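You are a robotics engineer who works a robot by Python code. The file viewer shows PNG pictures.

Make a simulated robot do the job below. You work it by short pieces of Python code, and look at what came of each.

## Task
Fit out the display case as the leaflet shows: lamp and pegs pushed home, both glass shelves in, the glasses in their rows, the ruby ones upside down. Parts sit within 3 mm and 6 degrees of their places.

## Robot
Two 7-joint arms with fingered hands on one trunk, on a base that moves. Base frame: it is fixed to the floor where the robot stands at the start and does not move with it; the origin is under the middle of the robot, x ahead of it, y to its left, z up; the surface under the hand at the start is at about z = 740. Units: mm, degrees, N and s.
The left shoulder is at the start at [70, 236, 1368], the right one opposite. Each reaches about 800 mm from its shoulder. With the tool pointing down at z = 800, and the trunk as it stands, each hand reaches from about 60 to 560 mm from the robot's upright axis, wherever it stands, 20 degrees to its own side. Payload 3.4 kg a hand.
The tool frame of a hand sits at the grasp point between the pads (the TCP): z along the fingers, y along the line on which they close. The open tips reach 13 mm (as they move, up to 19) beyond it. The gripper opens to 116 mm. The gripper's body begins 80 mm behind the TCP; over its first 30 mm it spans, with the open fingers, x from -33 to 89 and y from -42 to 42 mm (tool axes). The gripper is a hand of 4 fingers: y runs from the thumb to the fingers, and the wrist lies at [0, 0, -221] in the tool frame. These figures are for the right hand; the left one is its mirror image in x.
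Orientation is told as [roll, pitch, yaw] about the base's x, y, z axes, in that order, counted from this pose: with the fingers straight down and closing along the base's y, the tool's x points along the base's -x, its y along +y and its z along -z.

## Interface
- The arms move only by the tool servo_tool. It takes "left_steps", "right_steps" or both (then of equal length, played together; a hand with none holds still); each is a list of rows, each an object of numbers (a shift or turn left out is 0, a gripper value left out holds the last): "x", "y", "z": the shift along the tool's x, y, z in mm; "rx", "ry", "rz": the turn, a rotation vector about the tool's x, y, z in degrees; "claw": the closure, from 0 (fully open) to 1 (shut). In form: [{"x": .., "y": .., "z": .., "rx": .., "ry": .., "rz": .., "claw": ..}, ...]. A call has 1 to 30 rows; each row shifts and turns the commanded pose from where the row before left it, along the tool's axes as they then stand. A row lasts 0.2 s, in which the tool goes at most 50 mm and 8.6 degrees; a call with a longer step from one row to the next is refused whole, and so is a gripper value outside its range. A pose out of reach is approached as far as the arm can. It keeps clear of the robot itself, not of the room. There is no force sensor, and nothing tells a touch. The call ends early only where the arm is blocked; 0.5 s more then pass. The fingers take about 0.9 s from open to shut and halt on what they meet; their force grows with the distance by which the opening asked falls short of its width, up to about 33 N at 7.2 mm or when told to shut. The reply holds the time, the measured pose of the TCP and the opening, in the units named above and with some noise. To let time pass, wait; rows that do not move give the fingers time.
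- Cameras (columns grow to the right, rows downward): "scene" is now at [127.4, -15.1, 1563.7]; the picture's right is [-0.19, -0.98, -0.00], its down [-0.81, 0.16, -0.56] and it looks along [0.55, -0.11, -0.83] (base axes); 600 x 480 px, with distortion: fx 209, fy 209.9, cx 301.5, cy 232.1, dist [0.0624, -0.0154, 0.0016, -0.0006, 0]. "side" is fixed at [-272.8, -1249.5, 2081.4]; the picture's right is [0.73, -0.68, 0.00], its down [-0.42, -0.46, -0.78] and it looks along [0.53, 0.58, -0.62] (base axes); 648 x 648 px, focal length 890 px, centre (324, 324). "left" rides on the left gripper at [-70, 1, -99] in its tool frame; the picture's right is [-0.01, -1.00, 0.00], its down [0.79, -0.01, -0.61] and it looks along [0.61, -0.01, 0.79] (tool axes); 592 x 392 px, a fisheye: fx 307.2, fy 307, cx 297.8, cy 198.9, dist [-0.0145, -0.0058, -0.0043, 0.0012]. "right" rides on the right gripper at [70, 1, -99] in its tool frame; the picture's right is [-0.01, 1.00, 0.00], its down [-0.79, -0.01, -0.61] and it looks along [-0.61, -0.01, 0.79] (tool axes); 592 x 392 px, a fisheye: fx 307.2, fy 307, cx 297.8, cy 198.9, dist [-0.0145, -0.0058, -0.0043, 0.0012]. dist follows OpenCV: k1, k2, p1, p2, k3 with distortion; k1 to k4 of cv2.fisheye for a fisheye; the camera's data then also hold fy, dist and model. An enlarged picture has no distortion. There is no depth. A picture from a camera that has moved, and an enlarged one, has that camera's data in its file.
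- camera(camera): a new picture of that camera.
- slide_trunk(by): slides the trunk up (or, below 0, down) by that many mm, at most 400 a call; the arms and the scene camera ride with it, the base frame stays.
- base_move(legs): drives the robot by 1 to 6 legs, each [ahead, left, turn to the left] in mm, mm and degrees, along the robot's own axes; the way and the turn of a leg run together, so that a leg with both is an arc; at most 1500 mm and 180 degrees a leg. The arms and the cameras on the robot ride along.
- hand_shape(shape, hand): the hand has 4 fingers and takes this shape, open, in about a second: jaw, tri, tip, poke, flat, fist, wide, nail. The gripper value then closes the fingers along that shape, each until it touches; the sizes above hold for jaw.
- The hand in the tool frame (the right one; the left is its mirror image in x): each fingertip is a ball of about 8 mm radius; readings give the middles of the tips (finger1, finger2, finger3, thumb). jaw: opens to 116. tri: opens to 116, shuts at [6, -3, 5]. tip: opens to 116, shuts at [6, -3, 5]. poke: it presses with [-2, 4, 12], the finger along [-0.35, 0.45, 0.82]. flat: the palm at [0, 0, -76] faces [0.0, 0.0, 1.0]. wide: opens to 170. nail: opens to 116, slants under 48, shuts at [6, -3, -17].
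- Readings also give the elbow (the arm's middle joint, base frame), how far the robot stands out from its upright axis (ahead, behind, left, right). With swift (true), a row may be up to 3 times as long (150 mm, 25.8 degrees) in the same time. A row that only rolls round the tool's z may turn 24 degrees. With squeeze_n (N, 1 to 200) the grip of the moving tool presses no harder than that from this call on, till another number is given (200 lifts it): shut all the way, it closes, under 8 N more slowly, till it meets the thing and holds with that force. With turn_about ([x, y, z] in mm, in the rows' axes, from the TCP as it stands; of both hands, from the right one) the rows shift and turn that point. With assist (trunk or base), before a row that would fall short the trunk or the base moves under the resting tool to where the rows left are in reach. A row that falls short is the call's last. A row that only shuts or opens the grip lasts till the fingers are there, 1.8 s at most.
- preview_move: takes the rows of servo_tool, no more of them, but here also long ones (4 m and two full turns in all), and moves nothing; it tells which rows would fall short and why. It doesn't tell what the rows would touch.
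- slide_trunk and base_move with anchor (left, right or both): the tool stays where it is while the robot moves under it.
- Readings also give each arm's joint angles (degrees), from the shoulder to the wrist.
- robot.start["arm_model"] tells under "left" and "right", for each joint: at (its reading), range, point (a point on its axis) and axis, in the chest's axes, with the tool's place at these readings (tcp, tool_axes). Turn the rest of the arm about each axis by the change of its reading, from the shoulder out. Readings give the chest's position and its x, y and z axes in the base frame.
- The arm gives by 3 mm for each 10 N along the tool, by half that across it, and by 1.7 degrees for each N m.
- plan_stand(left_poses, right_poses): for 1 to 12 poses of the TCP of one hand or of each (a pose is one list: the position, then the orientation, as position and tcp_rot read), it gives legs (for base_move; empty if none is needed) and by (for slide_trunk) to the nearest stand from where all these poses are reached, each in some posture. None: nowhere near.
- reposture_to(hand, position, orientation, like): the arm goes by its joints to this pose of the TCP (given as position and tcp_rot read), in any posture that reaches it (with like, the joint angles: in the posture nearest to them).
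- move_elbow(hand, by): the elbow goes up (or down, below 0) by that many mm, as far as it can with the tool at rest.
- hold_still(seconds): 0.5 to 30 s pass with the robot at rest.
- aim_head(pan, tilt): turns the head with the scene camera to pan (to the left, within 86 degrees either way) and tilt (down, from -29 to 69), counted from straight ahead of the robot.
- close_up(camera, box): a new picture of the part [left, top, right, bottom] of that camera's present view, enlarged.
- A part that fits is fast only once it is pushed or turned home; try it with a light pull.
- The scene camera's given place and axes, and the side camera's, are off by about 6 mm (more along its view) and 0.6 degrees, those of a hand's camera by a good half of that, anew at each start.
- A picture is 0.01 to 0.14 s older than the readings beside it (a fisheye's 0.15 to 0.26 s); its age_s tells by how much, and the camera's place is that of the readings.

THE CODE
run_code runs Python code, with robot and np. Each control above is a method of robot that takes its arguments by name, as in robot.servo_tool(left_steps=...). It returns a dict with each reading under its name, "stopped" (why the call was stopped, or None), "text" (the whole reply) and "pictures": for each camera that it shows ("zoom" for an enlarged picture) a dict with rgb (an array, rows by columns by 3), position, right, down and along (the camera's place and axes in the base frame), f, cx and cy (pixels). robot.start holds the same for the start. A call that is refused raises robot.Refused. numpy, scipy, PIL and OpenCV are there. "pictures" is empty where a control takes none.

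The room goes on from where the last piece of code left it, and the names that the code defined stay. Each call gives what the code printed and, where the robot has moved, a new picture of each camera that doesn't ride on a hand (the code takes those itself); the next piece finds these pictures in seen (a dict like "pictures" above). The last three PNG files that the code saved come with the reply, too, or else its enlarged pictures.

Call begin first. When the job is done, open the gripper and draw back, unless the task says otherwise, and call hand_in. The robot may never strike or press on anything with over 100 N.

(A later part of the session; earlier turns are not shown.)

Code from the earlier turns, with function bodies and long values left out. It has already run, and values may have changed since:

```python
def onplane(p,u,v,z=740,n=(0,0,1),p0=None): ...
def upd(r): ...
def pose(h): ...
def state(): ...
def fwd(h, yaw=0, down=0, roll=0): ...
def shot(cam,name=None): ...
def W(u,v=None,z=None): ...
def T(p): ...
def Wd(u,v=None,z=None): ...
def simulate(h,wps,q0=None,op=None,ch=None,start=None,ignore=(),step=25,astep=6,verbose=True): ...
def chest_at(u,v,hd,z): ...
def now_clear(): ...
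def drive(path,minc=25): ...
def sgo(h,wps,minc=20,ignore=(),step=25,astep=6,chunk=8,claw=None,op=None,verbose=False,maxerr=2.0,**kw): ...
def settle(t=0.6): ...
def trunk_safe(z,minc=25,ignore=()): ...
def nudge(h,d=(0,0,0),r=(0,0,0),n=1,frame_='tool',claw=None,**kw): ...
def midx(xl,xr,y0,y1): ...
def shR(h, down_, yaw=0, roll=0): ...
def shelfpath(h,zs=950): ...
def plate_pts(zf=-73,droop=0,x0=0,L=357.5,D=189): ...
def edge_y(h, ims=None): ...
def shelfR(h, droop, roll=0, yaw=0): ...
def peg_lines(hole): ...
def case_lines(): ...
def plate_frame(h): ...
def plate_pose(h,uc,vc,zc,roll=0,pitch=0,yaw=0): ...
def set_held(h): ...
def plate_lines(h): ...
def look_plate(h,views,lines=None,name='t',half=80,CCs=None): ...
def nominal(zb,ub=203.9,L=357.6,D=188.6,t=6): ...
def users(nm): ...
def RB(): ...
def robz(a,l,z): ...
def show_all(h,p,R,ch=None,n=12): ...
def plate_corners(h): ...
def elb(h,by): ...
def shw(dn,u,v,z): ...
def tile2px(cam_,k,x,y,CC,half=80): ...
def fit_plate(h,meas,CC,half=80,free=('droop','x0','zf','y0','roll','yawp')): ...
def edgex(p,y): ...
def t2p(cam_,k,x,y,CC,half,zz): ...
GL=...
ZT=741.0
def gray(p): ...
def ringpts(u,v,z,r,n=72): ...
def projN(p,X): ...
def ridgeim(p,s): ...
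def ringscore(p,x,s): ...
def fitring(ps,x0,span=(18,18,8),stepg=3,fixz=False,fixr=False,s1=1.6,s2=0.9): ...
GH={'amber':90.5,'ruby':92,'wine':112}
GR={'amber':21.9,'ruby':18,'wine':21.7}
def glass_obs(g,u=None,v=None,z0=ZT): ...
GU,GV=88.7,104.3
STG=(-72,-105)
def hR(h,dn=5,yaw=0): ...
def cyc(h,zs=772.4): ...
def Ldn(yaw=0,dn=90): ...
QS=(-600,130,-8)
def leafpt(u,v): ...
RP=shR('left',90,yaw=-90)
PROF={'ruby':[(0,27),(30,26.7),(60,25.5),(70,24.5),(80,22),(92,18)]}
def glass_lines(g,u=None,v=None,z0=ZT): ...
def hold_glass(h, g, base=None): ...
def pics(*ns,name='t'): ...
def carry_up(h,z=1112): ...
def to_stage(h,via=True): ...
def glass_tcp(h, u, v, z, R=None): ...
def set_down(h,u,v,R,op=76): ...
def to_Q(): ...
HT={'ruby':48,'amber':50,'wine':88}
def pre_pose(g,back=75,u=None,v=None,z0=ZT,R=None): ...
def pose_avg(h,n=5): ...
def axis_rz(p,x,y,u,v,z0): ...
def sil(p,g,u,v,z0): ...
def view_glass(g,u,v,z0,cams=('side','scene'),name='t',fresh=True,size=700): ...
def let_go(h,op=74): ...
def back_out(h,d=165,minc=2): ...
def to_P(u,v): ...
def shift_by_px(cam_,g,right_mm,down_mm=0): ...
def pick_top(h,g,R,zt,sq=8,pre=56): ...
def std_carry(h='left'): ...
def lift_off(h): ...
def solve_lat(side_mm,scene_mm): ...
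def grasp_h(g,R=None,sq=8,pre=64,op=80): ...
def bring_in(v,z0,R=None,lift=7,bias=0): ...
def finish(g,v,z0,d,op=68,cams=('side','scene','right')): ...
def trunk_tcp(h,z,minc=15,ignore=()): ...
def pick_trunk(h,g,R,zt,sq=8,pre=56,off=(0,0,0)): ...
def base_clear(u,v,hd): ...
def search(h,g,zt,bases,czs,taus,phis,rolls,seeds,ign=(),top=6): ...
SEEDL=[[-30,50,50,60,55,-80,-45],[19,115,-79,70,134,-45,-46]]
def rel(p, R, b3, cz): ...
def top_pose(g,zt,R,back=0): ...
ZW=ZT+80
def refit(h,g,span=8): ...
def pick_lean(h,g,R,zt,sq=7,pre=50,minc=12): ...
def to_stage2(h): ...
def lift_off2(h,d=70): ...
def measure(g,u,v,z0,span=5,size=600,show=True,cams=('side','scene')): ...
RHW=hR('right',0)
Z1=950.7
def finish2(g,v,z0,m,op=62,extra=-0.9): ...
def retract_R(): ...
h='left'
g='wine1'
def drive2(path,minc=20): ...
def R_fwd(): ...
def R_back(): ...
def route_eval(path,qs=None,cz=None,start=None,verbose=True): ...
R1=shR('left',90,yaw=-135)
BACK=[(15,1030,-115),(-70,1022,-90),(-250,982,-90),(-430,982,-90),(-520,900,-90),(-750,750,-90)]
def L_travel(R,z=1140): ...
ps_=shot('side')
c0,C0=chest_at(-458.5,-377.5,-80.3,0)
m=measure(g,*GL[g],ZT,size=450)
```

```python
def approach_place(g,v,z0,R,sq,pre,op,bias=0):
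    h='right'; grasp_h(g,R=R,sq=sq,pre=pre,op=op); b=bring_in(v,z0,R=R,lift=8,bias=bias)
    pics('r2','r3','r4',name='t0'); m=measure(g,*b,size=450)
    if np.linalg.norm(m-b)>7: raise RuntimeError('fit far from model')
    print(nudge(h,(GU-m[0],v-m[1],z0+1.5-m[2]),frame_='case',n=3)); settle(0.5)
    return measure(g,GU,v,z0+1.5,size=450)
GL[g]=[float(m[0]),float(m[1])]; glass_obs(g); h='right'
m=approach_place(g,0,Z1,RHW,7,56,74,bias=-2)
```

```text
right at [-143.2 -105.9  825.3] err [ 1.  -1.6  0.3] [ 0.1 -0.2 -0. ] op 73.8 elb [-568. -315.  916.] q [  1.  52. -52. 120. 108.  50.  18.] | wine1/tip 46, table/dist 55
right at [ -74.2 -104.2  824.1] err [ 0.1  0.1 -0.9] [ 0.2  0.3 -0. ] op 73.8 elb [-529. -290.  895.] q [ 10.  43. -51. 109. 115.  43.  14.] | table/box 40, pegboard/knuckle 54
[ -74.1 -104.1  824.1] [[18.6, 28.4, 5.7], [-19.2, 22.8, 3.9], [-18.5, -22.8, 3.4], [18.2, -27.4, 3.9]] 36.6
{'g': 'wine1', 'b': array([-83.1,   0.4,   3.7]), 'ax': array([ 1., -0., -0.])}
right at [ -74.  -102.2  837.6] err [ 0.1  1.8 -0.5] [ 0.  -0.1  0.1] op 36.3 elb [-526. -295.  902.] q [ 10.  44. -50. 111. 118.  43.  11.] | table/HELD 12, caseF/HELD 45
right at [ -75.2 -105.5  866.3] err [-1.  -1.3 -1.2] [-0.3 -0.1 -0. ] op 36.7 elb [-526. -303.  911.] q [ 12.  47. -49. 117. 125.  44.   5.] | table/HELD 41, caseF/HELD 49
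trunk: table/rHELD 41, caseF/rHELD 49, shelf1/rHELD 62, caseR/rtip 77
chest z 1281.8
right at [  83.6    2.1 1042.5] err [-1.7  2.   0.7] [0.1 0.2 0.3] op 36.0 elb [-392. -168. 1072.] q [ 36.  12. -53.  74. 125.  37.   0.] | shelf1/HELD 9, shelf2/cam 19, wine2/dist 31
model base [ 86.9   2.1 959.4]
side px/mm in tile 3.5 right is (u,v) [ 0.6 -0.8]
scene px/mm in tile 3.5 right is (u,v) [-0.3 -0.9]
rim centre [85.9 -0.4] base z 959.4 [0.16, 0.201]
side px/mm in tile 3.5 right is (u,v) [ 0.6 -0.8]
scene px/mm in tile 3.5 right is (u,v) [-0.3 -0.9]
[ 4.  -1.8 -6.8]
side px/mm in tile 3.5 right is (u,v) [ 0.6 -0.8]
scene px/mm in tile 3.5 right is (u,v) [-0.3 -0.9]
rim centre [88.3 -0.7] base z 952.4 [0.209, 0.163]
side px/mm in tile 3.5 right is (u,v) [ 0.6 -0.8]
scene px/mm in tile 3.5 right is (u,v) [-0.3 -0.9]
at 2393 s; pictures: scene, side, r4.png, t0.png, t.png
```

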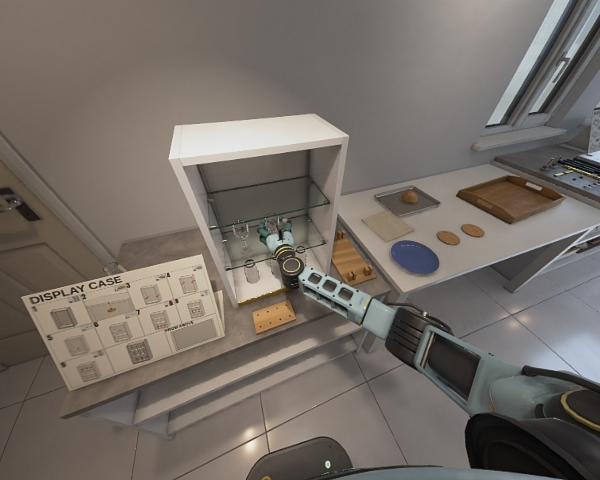

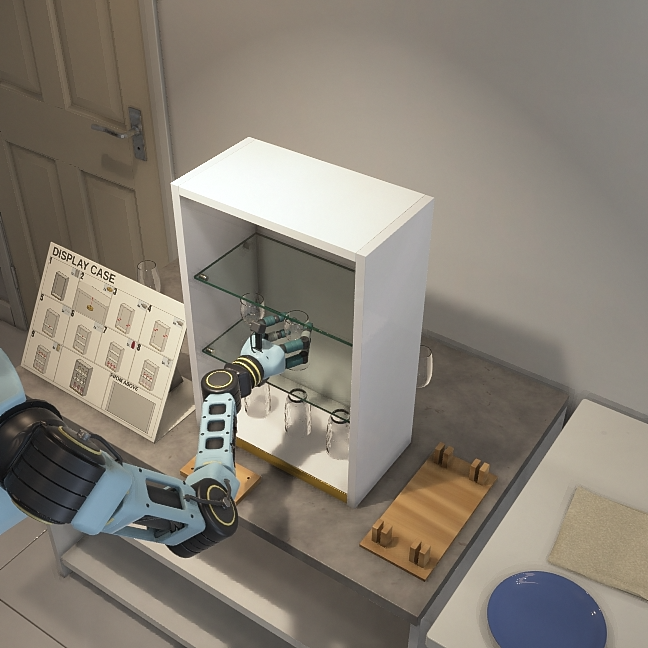

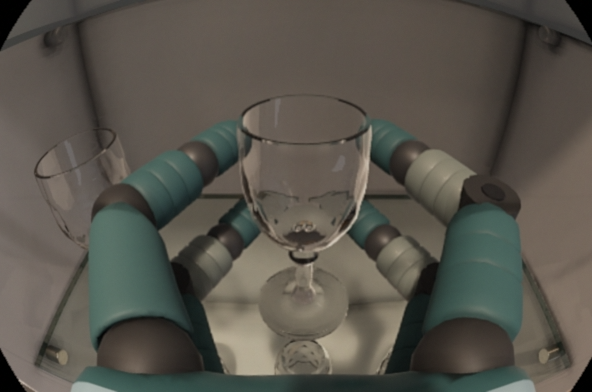

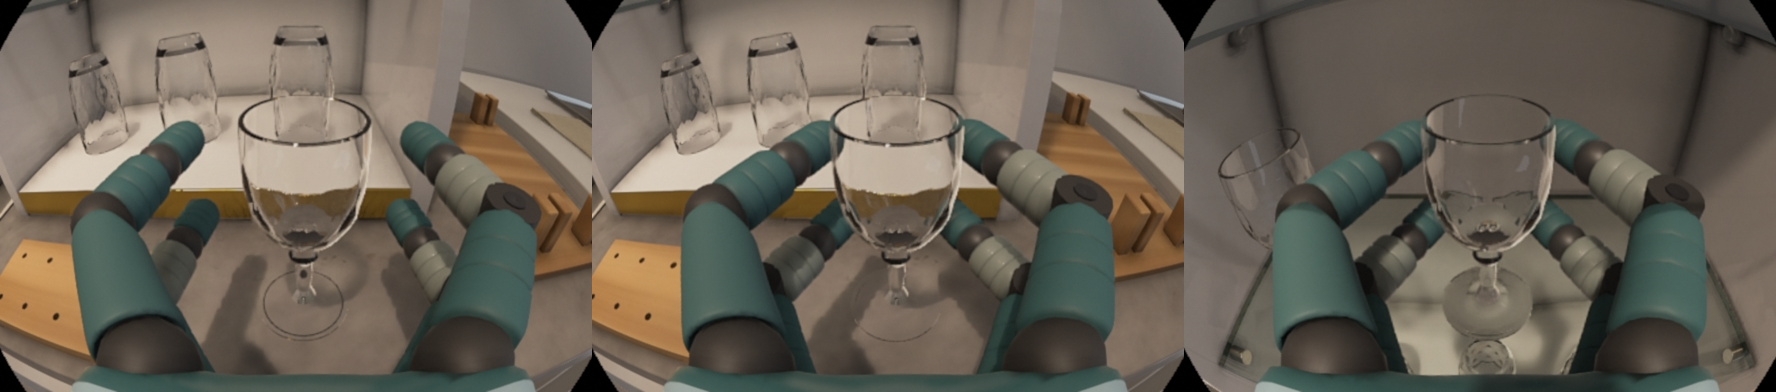

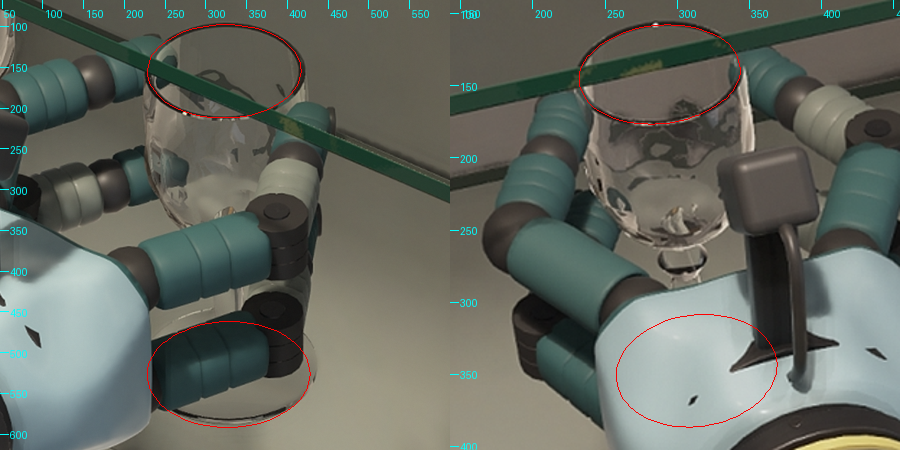

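```python
m=finish2(g,0,Z1,m,extra=-1.5)
```

```text
[-0.4  1.7 -1.5]
left 
right shelf2/cam 19, wine2/dist 24, shelf1/box 37, caseB/tip 105
right at [ -78.5    1.7 1039.4] err [-0.6  0.3 -0.3] [0.1 0.1 0.1] op 60.7 elb [-496. -235. 1042.] q [ 15.  29. -58. 112. 122.  53.  -5.] | 
side px/mm in tile 4.6 right is (u,v) [ 0.6 -0.8]
scene px/mm in tile 4.7 right is (u,v) [-0.3 -0.9]
rim centre [89.2  0.2] base z 949.7 [0.192, 0.209]
side px/mm in tile 4.6 right is (u,v) [ 0.6 -0.8]
scene px/mm in tile 4.7 right is (u,v) [-0.3 -0.9]
off [ 0.5  0.2 -1. ]
at 2402 s; pictures: scene, side, r7.png, t0.png, t.png
```

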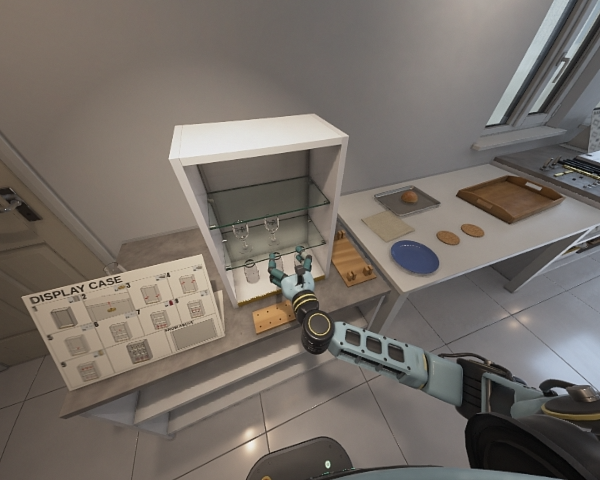

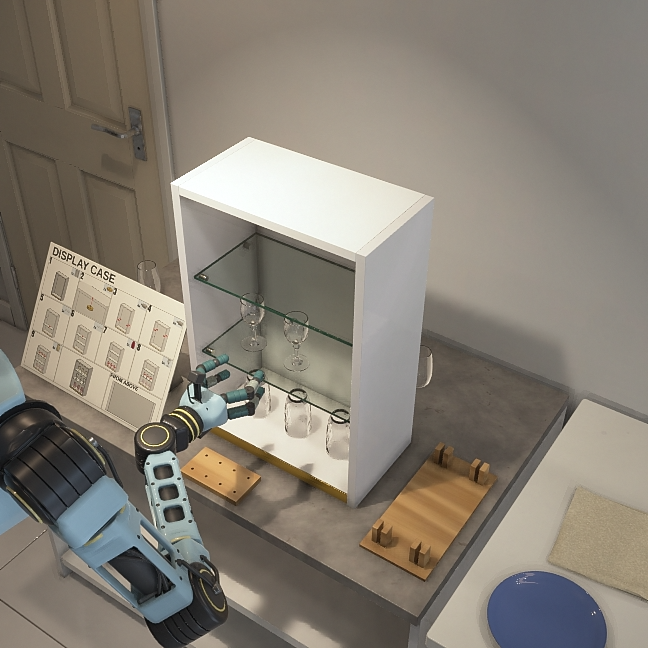

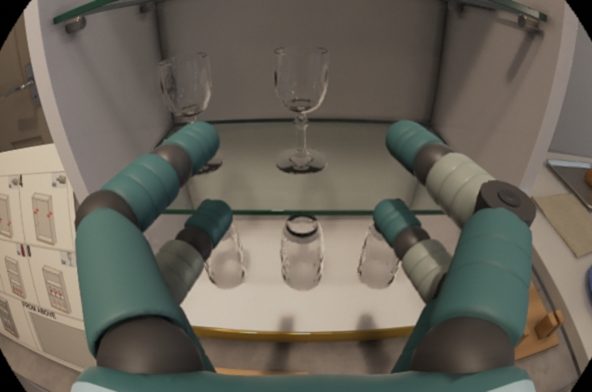

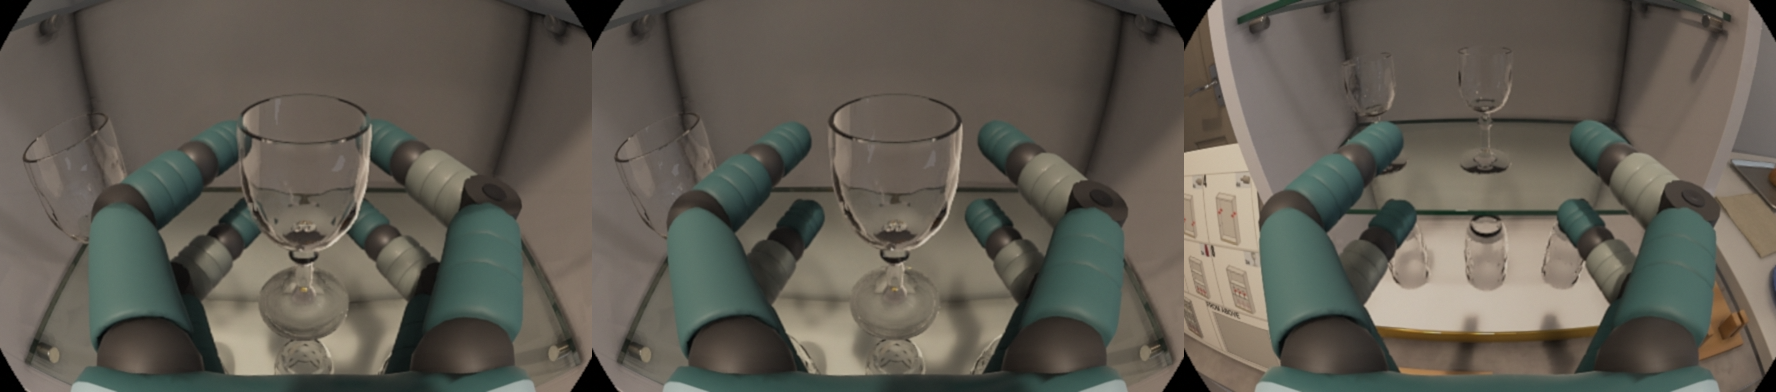

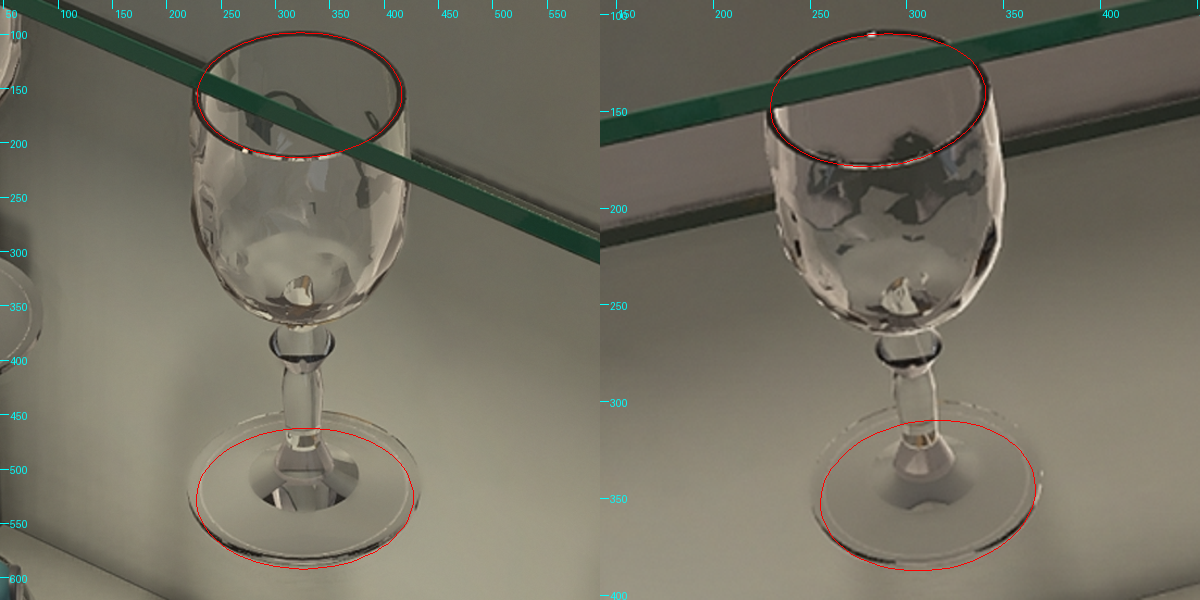

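```python
retract_R()
BL=[(u,v,hd) for hd,v in((-160,988),(-170,966),(-178,946)) for u in (200,240,270)]
print([(b_,round(base_clear(*b_))) for b_ in BL])
SEEDH=[[27,100,-70,60,120,-60,-45],[27,100,-85,45,140,-40,-90]]
r=search('left','wine3',821,BL,[1080,1150],[20,25,30,35],[-95,-85,-75],[180],SEEDH+SEEDL[:1],ign=('amberB',),top=14)
r=search('left','amberB',795,BL,[1080,1150],[0,8],[-90],[180],SEEDH+SEEDL[:1],top=10)
```

```text
right at [-170.8 -106.  1019.7] err [-0.8 -1.  -0.6] [ 0.1 -0.  -0.2] op 60.7 elb [-573. -336. 1122.] q [ -1.  59. -52. 132. 123.  54.   7.] | 
[((200, 988, -160), 31), ((240, 988, -160), 31), ((270, 988, -160), 1), ((200, 966, -170), 31), ((240, 966, -170), 31), ((270, 966, -170), 16), ((200, 946, -178), 31), ((240, 946, -178), 31), ((270, 946, -178), 31)]
wine3 148 1.5 s
   44 (240, 966, -170) 1080 30 -75 180 [  41.  107. -107.   41.  143.  -37.  -72.] 21 table/tip 60, caseL/forearm 62, caseB/forearm 62
   43 (270, 946, -178) 1080 30 -75 180 [  48.  117. -119.   49.  145.  -33.  -71.] 19 table/tip 60, caseL/forearm 61, caseB/forearm 61
   42 (270, 946, -178) 1080 30 -85 180 [  57.  120. -121.   49.  146.  -33.  -87.] 18 table/tip 60, caseB/knuckle 72
   42 (240, 966, -170) 1080 30 -85 180 [  51.  109. -112.   40.  147.  -37.  -89.] 17 table/tip 60, caseB/knuckle 72
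   42 (270, 946, -178) 1080 30 -95 180 [  65.  122. -122.   45.  147.  -37. -103.] 17 table/tip 60, caseB/knuckle 77
   42 (200, 988, -160) 1080 35 -85 180 [ 41.  99. -91.  36. 134. -35. -85.] 30 table/tip 59, caseB/knuckle 72
   42 (200, 988, -160) 1080 35 -85 180 [ 28.  99. -84.  36. 142. -33. -88.] 22 table/tip 59, caseB/knuckle 72
   42 (200, 988, -160) 1080 35 -85 180 [-34.  70.  60.  36.  56. -56. -83.] 32 table/tip 59, caseB/knuckle 72
   42 (200, 988, -160) 1080 35 -75 180 [ 31.  98. -80.  37. 120. -36. -65.] 35 table/tip 59, caseL/wrist 60, caseB/wrist 60
   42 (200, 988, -160) 1080 35 -75 180 [ 20.  99. -74.  37. 127. -35. -66.] 35 table/tip 59, caseL/wrist 60, caseB/wrist 60
   42 (200, 988, -160) 1080 35 -75 180 [-34.  72.  55.  37.  52. -57. -66.] 32 table/tip 59, caseL/wrist 60, caseB/wrist 60
   42 (240, 988, -160) 1080 35 -95 180 [ 43. 100. -89.  40. 134. -35. -95.] 30 table/tip 59, caseB/knuckle 77
   42 (240, 988, -160) 1080 35 -95 180 [ 32. 100. -83.  40. 142. -33. -97.] 22 table/tip 59, caseB/knuckle 77
   42 (240, 988, -160) 1080 35 -95 180 [-31.  70.  59.  40.  60. -57. -91.] 35 table/tip 59, caseB/knuckle 77
amberB 63 0.5 s
   37 (240, 966, -170) 1080 0 -90 180 [-50.  65.  77.  41.  61. -93. -83.] 16 caseL/knuckle 26, caseB/knuckle 26, table/tip 44
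   36 (200, 988, -160) 1080 8 -90 180 [ 32. 104. -78.  48. 131. -60. -83.] 33 caseL/knuckle 26, caseB/knuckle 26, table/tip 41
   36 (200, 988, -160) 1080 8 -90 180 [ 27. 104. -76.  48. 134. -59. -84.] 30 caseL/knuckle 26, caseB/knuckle 26, table/tip 41
   36 (200, 988, -160) 1080 8 -90 180 [-37.  68.  61.  48.  61. -86. -80.] 29 caseL/knuckle 26, caseB/knuckle 26, table/tip 41
   36 (200, 988, -160) 1150 8 -90 180 [ 29.  94. -85.  39. 140. -54. -88.] 24 caseL/knuckle 26, caseB/knuckle 26, table/tip 41
   36 (200, 988, -160) 1150 8 -90 180 [ 26.  94. -83.  39. 140. -54. -88.] 24 caseL/knuckle 26, caseB/knuckle 26, table/tip 41
   36 (200, 988, -160) 1150 8 -90 180 [-25.  66.  45.  39.  61. -77. -83.] 37 caseL/knuckle 26, caseB/knuckle 26, table/tip 41
   36 (240, 988, -160) 1080 8 -90 180 [ 31. 103. -71.  51. 123. -61. -75.] 41 caseL/knuckle 26, caseB/knuckle 26, table/tip 41
   36 (240, 988, -160) 1080 8 -90 180 [ 25. 103. -68.  51. 126. -60. -76.] 38 caseL/knuckle 26, caseB/knuckle 26, table/tip 41
   36 (240, 988, -160) 1080 8 -90 180 [-32.  69.  54.  51.  61. -87. -74.] 28 caseL/knuckle 26, caseB/knuckle 26, table/tip 41
at 2404 s; pictures: scene, side
```

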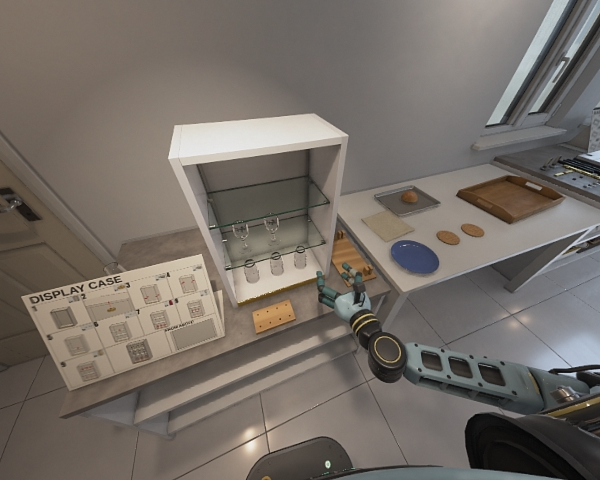

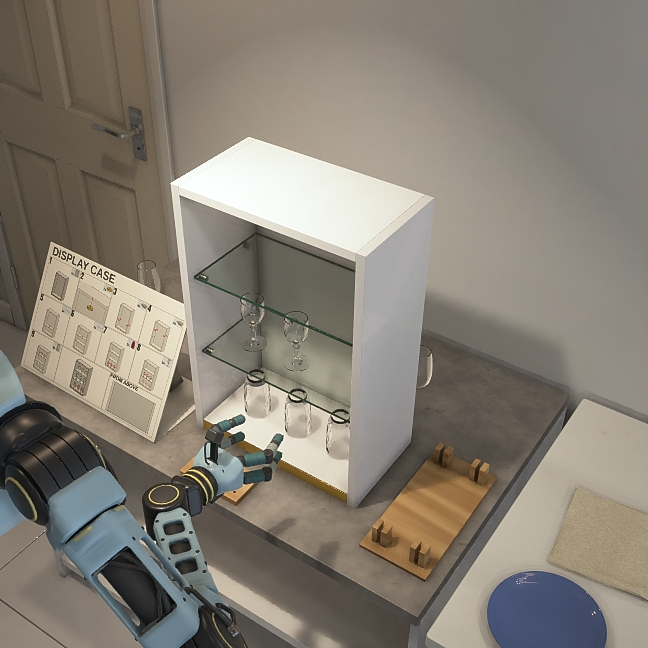

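```python
h='left'; g='amberB'
drive([(-760,QS[1]+30,QS[2])],minc=20)
trunk_safe(1425,minc=30)
upd(robot.aim_head(pan=60,tilt=45))
GO1=[(-900,350,-45),(-750,700,-90)]
GO2=[(-520,900,-90),(-430,982,-90),(-250,982,-90),(-85,1012,-90),(-72,1024,-115),(15,1030,-135),(100,1025,-135)]
drive2(GO1); R_fwd()
sgo(h,[(robz(300,520,1125),RP)],minc=40)
GO3=[(150,1025,-170),(232,970,-170)]
print(route_eval(GO2+GO3))
```

```text
base path: 
base None [-757.1  160.5   -7.7]
trunk: 
chest z 1424.1
base None [-904.9  348.6  -45.1]
base None [-745.6  704.2  -90.2]
right at [-867.3   66.  1160.8] err [ 1.   1.3 -1.2] [-0.1 -0.   0.3] op 61.1 elb [-1107.   507.  1215.] q [ 27.  32. -52.  96. 140.  39.  -7.] | 
left at [-227.3  404.  1126. ] err [-1.   1.1  1. ] [-0.2 -0.3 -0.3] op 68.8 elb [-260.  639. 1545.] q [ 12. 120. -50. 113. 109. -48.  -1.] | 
[-520.  900.  -90.] base 117 
[-430.  982.  -90.] base 35 
[-250.  982.  -90.] base 35 
[ -85. 1012.  -90.] base 28 wall/lbox 67
[ -72. 1024. -115.] base 45 wall/lbox 60, wall2/lbox 68
[  15. 1030. -135.] base 44 cabinet/relbow 62, wall2/lelbow 71, wall/lelbow 76
[ 100. 1025. -135.] base 40 cabinet/relbow 64
[ 150. 1025. -170.] base 40 wall/lelbow 32, wall2/lelbow 60
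[ 232.  970. -170.] base 35 
28.16005617976296
at 2423 s; pictures: scene, side
```

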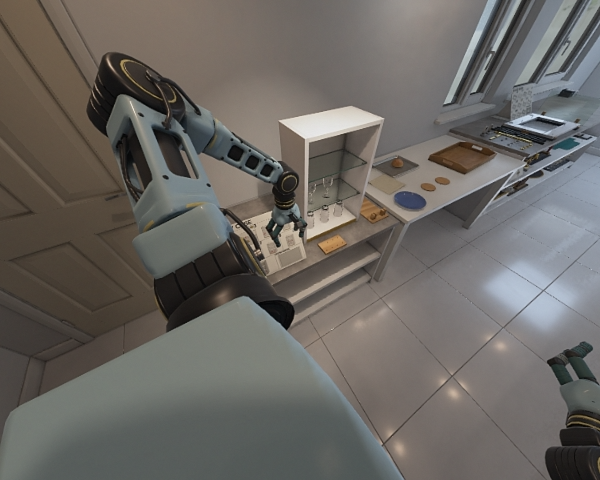

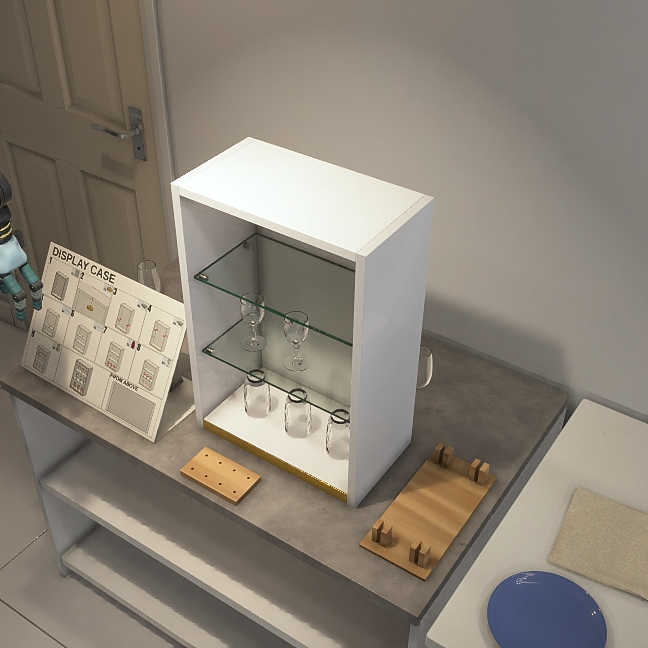

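```python
GO3=[(110,1025,-170),(232,970,-170)]
drive2(GO2+GO3,minc=18); upd(robot.aim_head(pan=80,tilt=45)); state(); now_clear()
RA=fwd(h,yaw=-90,down=82,roll=180); ZA=ZT+48
wpA=[(W(200,420,1140),fwd(h,yaw=-85,down=86,roll=180)),(W(330,330,1150),RA),(top_pose(g,ZA,RA,75)[0]+[0,0,285],RA)]
print(T(pose(h)[0])); simulate(h,wpA)
```

```text
base None [-520.4  897.6  -90.2]
base None [-425.6  979.1  -90.3]
base None [-256.7  986.9  -90.3]
base None [ -80.5 1009.9  -90.2]
base None [ -69.4 1022.4 -115. ]
base None [  14.5 1028.4 -135.1]
base None [  98.6 1028.9 -134.8]
base None [ 109.5 1026.  -170.1]
base None [ 233.9  969.9 -170.1]
t 2446.5; robot x, y, heading [533.9, 726.5, -157.5]; chest position [529.6, 722.0, 1423.9]; trunk travel left (down, up) [-930.0, 10.0]; stands out [661.0, 263.0, 572.0, 437.0]; head pan, tilt [80.0, 45.0]; 
left [455.7, 131.7, 1126.3] [0.3, -0.1, 112.7] 68.8 jaw elbow [660.5, 253.3, 1543.3] [12.4, 120.2, -50.6, 112.9, 109.8, -48.0, -1.5]
right [-103.8, 595.0, 1161.4] [-0.1, 83.1, 30.5] 61.1 jaw elbow [211.7, 984.5, 1212.6] [27.0, 32.0, -52.5, 96.4, 140.2, 39.1, -7.2]
left leaf/tip 101, caseL/box 152, caseT/wrist 161, shelf2/dist 193
right 
[  27.5  406.6 1126.3]
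  sim [ 200.  420. 1140.] ikerr 1.8 dq 17 [ 41. 144. -90. 131.  99. -42. -21.] elb [ 368.  563. 1577.] | 
  sim [ 330.  330. 1150.] ikerr 20.7 dq 37 [  20.  143. -104.  108.  160.  -25.  -94.] elb [ 310.  548. 1609.] | 
  sim [ 311.   182.3 1152.2] ikerr 0.0 dq 10 [ 23. 119. -98.  63. 161. -48. -93.] elb [ 290.  479. 1520.] | caseB/knuckle 26, caseL/knuckle 27, caseT/cuff 51, shelf2/tip 59
at 2447 s; pictures: scene, side
```

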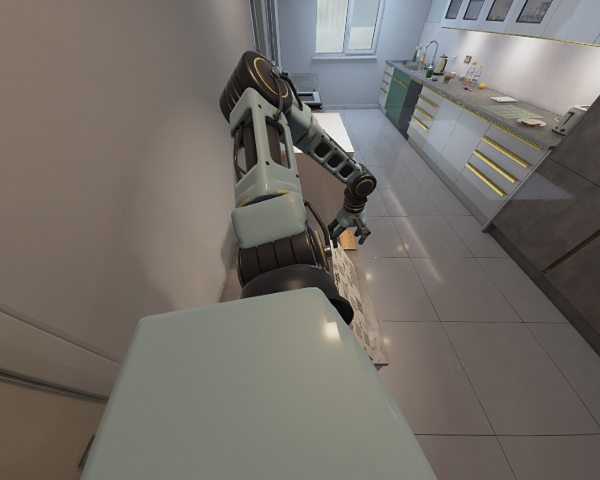

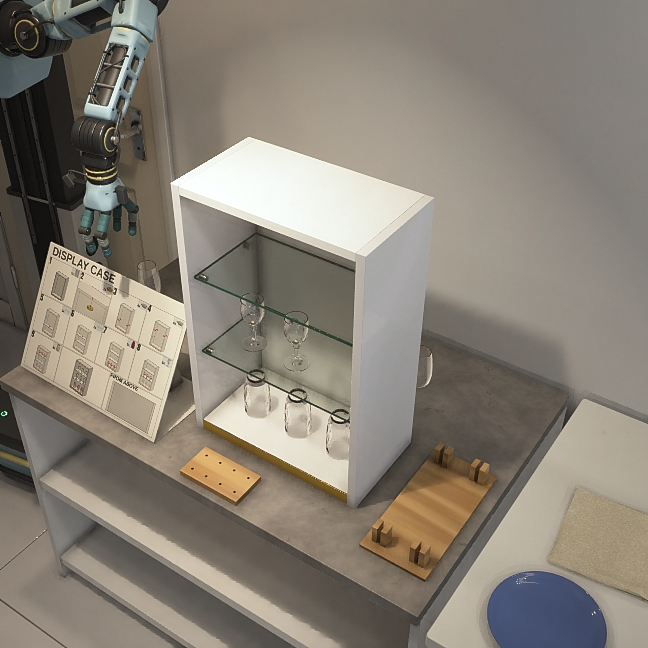

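```python
elb(h,-200); now_clear()
wpA=[(W(200,370,1140),fwd(h,yaw=-80,down=86,roll=180)),(W(330,290,1150),RA),(top_pose(g,ZA,RA,75)[0]+[0,0,285],RA)]
simulate(h,wpA)
```

```text
elbow None [ 324.3  491.4 1337.5] [ 128.  119. -128.  113.   72.  -93.   -1.] [  27.6  406.6 1126.2] 68.8
left leaf/tip 101, caseL/box 152, wall/elbow 156, caseT/wrist 161
right 
  sim [ 200.  370. 1140.] ikerr 0.0 dq 15 [  99.  144. -103.  119.   76.  -85.  -23.] elb [ 434.  576. 1385.] | wall/elbow 46
  sim [ 330.  290. 1150.] ikerr 0.0 dq 11 [  59.  144. -103.   98.  110.  -50.  -64.] elb [ 412.  571. 1522.] | wall/elbow 42
  sim [ 311.   182.3 1152.2] ikerr 0.0 dq 8 [  65.  122. -101.   63.  116.  -61.  -75.] elb [ 357.  498. 1469.] | caseB/knuckle 26, caseL/knuckle 27, caseT/cuff 51, shelf2/tip 59
at 2449 s; pictures: scene, side
```

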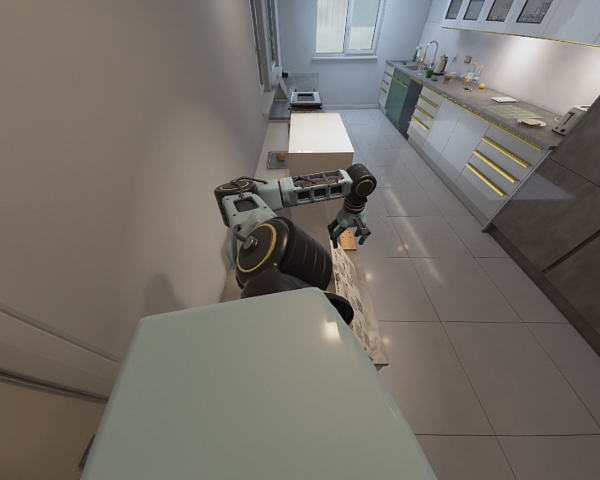

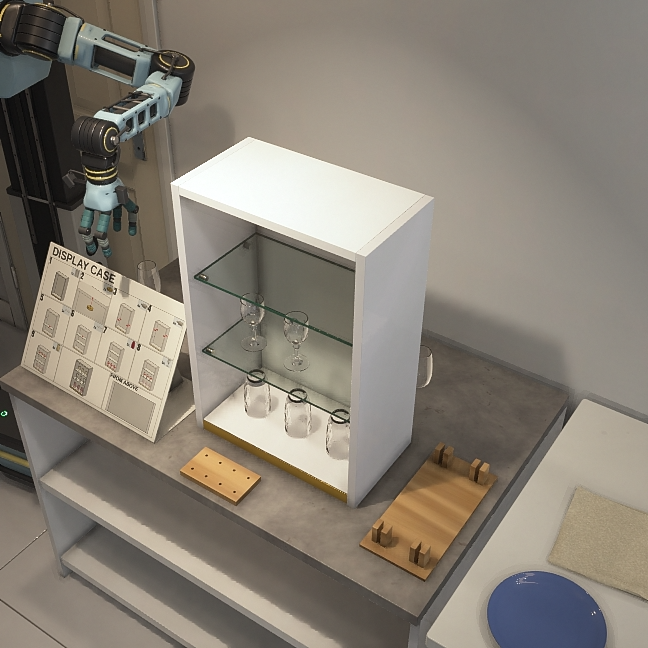

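```python
sgo(h,[(W(100,335,1150),fwd(h,yaw=-80,down=86,roll=180)),(W(250,320,1150),RA)],minc=30,step=15,verbose=True)
sgo(h,[(W(335,280,1150),RA),(top_pose(g,ZA,RA,75)[0]+Wd([15,0,285]),RA)],minc=22,step=15,verbose=True)
now_clear()
trunk_tcp(h,top_pose(g,ZA,RA,75)[0][2]+10,minc=20)
refit(h,g); now_clear(); view_glass(g,*GL[g],ZT,cams=('left',),size=600)
```

```text
sim [ 100.  335. 1150.] ikerr 0.0 dq 3 [ 124.  127. -115.  107.   68.  -98.  -17.] elb [ 355.  509. 1333.] | 
  sim [ 250.  320. 1150.] ikerr 0.0 dq 23 [ 76. 144. -98. 110.  89. -65. -43.] elb [ 433.  575. 1466.] | wall/elbow 46
left at [ 250.1  319.2 1148.1] err [ 0.1 -0.8 -1.9] [0.1 0.2 0. ] op 68.8 elb [ 439.  588. 1392.] q [  97.  147. -100.  110.   77.  -81.  -46.] | wall/elbow 37
  sim [ 335.  280. 1150.] ikerr 0.0 dq 25 [  68.  144. -102.   94.  103.  -57.  -63.] elb [ 427.  574. 1493.] | wall/elbow 49, caseL/knuckle 76, caseB/knuckle 76
  sim [ 326.   182.3 1152.2] ikerr 0.0 dq 10 [  74.  124. -102.   61.  109.  -65.  -75.] elb [ 370.  504. 1453.] | caseB/knuckle 41, caseL/knuckle 42, wall/elbow 63, caseT/cuff 66
left at [ 324.2  182.9 1153.7] err [-1.7  0.6  1.5] [ 0.1 -0.2 -0.1] op 68.8 elb [ 378.  508. 1423.] q [  88.  126. -101.   62.   94.  -72.  -74.] | caseB/knuckle 39, caseL/knuckle 40
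left caseB/knuckle 39, caseL/knuckle 40, caseT/cuff 64, shelf2/tip 72
right 
trunk: amberB/ltip 31, caseB/lknuckle 39, caseL/lknuckle 40, shelf2/lknuckle 53
chest z 1153.3
fit [310.3 169.3 831.5  21.9] [0.224]
left amberB/tip 31, caseB/knuckle 40, caseL/knuckle 40, shelf1/knuckle 58
right 
left px/mm in tile 6.1 right is (u,v) [1. 0.]
at 2462 s; pictures: scene, side, l3.png, t.png
```

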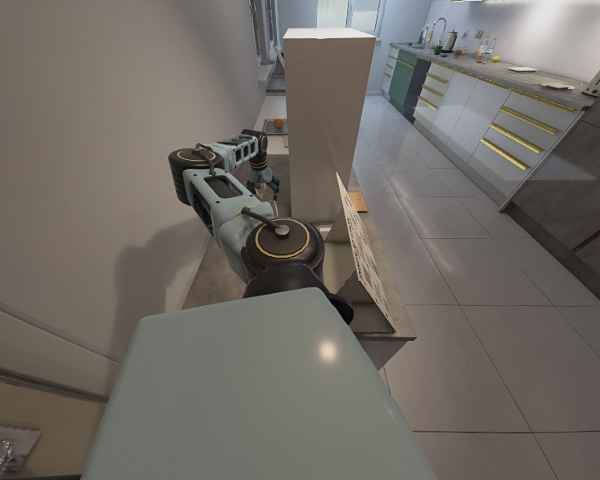

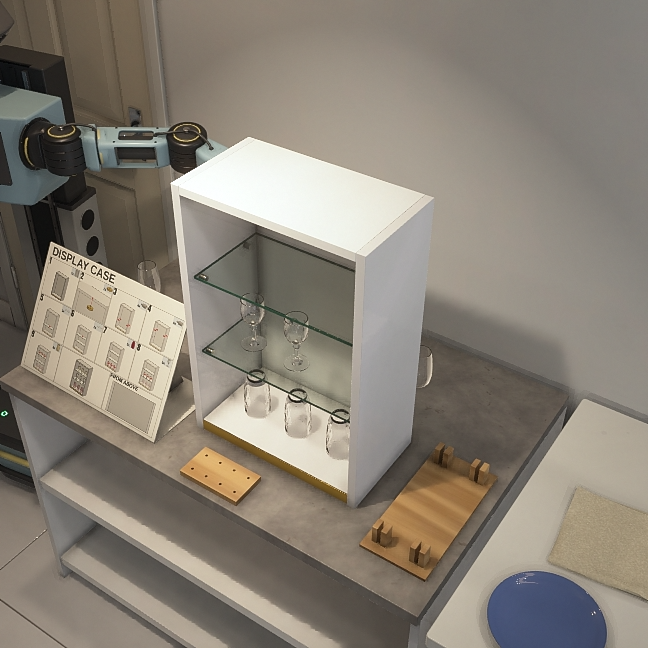

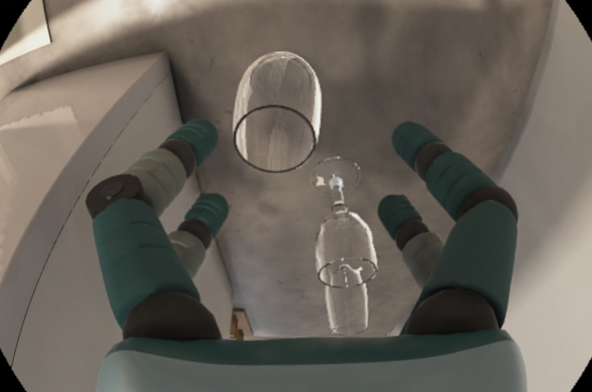

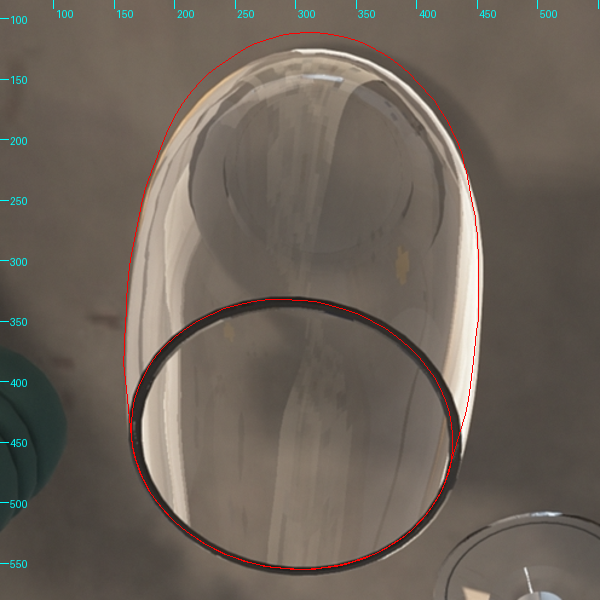

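```python
import inspect
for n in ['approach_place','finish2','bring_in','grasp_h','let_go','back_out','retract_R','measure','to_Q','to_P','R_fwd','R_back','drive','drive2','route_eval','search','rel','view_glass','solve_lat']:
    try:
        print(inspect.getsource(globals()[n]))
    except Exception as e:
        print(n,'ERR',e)
print(GL,GH,GR,HT,PROF)
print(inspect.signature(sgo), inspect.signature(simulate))
state()
shot('left','l0'); shot('scene','s0'); shot('side','d0'); pics('l0','s0','d0')
```

```text
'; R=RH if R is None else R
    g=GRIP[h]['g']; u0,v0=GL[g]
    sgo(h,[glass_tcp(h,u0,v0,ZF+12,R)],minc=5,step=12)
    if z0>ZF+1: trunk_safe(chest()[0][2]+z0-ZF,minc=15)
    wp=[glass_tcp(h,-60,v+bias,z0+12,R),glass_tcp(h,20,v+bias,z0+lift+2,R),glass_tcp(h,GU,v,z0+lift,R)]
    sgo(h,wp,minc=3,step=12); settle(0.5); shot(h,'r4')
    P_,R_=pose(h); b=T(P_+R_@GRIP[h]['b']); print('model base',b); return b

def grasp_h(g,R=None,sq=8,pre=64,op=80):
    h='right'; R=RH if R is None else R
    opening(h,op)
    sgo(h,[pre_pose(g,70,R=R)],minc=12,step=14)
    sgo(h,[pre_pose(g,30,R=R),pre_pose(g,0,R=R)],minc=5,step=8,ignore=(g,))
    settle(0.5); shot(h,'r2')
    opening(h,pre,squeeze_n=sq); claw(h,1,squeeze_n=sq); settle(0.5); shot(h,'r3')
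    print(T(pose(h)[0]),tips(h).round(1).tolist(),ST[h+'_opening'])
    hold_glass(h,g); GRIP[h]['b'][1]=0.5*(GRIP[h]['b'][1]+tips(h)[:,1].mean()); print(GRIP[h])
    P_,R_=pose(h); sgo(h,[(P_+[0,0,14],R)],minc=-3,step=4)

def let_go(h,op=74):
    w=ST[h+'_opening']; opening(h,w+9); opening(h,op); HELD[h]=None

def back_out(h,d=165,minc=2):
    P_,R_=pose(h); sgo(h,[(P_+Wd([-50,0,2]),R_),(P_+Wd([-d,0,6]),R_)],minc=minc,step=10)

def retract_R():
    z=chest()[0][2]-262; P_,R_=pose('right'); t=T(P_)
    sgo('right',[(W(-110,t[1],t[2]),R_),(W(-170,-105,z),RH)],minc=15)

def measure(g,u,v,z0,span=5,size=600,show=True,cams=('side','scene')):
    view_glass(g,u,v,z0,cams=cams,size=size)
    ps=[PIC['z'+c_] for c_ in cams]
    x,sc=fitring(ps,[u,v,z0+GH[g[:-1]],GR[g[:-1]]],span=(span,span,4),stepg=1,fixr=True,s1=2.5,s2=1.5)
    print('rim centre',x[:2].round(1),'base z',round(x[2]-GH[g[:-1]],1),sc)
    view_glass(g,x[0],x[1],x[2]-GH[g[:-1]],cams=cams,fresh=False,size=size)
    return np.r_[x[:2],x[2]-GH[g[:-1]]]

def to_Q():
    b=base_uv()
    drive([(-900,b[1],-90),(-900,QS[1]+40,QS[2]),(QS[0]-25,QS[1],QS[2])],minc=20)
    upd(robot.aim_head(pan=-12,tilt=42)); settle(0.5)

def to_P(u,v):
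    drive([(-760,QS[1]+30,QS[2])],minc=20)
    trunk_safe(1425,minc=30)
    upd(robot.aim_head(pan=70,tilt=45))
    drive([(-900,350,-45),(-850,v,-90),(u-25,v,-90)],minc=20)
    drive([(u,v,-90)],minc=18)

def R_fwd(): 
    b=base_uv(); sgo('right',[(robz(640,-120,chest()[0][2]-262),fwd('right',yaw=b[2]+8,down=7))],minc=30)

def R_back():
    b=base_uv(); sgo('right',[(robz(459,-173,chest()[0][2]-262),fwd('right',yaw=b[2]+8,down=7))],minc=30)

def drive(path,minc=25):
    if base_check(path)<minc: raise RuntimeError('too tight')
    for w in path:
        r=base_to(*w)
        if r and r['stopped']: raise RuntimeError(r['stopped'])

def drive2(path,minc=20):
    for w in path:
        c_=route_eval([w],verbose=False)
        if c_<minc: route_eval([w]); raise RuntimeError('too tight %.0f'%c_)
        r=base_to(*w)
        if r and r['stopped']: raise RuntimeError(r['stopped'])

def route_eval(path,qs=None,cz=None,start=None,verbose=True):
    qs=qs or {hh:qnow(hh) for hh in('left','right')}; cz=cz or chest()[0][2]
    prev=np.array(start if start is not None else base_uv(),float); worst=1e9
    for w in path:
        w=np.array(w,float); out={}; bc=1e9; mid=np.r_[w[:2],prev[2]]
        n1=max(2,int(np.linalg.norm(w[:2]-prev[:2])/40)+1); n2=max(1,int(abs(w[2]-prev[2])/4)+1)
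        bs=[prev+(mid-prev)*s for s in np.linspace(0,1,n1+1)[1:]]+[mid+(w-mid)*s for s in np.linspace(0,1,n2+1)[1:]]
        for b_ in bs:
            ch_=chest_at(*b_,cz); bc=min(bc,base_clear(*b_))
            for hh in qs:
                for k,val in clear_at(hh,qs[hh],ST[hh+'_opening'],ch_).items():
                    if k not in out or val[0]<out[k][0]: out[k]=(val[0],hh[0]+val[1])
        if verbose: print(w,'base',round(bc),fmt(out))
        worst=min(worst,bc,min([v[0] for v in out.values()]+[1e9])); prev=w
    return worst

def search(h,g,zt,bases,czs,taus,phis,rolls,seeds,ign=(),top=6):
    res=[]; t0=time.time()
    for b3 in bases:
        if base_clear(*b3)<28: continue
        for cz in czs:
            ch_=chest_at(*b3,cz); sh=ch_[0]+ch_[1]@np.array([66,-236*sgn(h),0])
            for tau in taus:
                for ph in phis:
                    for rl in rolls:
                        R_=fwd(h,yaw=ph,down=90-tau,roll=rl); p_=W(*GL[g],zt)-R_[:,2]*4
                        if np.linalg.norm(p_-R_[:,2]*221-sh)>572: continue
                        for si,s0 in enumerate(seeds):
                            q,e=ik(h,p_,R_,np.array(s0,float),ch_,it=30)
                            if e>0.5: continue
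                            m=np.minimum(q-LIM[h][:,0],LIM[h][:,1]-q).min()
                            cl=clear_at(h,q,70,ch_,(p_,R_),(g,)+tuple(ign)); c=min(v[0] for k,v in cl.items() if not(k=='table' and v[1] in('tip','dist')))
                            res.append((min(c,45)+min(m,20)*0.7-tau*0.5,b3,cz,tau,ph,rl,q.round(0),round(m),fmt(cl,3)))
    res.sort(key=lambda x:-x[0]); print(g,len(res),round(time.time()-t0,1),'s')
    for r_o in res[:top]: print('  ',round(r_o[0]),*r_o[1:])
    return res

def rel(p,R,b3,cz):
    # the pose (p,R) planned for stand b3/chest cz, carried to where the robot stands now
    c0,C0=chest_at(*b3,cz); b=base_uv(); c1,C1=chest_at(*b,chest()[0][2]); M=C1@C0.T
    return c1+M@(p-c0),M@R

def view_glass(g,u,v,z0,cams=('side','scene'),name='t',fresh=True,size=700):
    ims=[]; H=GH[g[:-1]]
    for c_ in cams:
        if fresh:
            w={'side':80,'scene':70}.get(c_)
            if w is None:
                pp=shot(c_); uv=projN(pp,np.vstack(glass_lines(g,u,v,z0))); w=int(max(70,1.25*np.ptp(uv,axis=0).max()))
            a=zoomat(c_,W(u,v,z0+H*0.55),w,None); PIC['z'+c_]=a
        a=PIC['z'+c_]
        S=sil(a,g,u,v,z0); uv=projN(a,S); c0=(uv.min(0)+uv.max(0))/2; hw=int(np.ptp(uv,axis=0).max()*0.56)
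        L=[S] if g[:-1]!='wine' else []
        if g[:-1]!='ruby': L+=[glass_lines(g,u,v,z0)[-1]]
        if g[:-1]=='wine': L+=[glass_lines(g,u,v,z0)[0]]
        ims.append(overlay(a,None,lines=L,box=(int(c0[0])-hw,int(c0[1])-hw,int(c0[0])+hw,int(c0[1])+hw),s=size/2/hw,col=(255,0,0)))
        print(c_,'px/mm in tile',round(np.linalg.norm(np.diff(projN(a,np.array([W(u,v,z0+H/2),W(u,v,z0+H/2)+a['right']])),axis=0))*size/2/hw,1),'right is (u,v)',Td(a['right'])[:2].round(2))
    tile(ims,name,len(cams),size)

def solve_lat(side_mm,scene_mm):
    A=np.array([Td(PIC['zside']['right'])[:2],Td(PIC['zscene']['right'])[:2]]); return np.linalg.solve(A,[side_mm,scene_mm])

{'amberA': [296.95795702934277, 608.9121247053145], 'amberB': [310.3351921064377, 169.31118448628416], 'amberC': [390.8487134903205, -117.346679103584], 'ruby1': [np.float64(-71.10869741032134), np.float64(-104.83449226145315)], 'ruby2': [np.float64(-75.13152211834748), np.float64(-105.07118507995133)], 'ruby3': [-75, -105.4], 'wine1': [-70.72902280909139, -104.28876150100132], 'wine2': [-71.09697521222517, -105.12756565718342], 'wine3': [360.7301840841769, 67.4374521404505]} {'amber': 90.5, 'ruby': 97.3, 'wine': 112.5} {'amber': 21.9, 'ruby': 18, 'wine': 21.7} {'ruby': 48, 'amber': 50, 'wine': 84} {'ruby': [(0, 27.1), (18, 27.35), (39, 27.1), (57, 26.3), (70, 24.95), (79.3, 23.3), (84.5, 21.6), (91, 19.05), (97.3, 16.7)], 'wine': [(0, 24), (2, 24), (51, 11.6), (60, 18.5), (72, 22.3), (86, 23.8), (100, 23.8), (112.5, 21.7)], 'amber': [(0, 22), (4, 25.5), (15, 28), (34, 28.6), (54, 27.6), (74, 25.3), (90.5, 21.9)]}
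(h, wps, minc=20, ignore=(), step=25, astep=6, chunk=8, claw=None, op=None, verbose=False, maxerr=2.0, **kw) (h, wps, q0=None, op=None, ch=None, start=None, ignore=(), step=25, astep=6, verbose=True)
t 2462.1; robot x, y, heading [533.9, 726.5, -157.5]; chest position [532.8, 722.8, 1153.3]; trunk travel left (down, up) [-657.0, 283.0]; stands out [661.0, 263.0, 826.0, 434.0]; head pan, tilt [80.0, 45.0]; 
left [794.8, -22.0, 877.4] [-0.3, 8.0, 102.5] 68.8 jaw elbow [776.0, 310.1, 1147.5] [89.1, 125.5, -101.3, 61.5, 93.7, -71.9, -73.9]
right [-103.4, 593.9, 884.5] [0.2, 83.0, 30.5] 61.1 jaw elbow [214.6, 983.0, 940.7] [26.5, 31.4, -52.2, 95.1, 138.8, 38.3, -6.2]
at 2462 s; pictures: s0.png, d0.png, t.png
```

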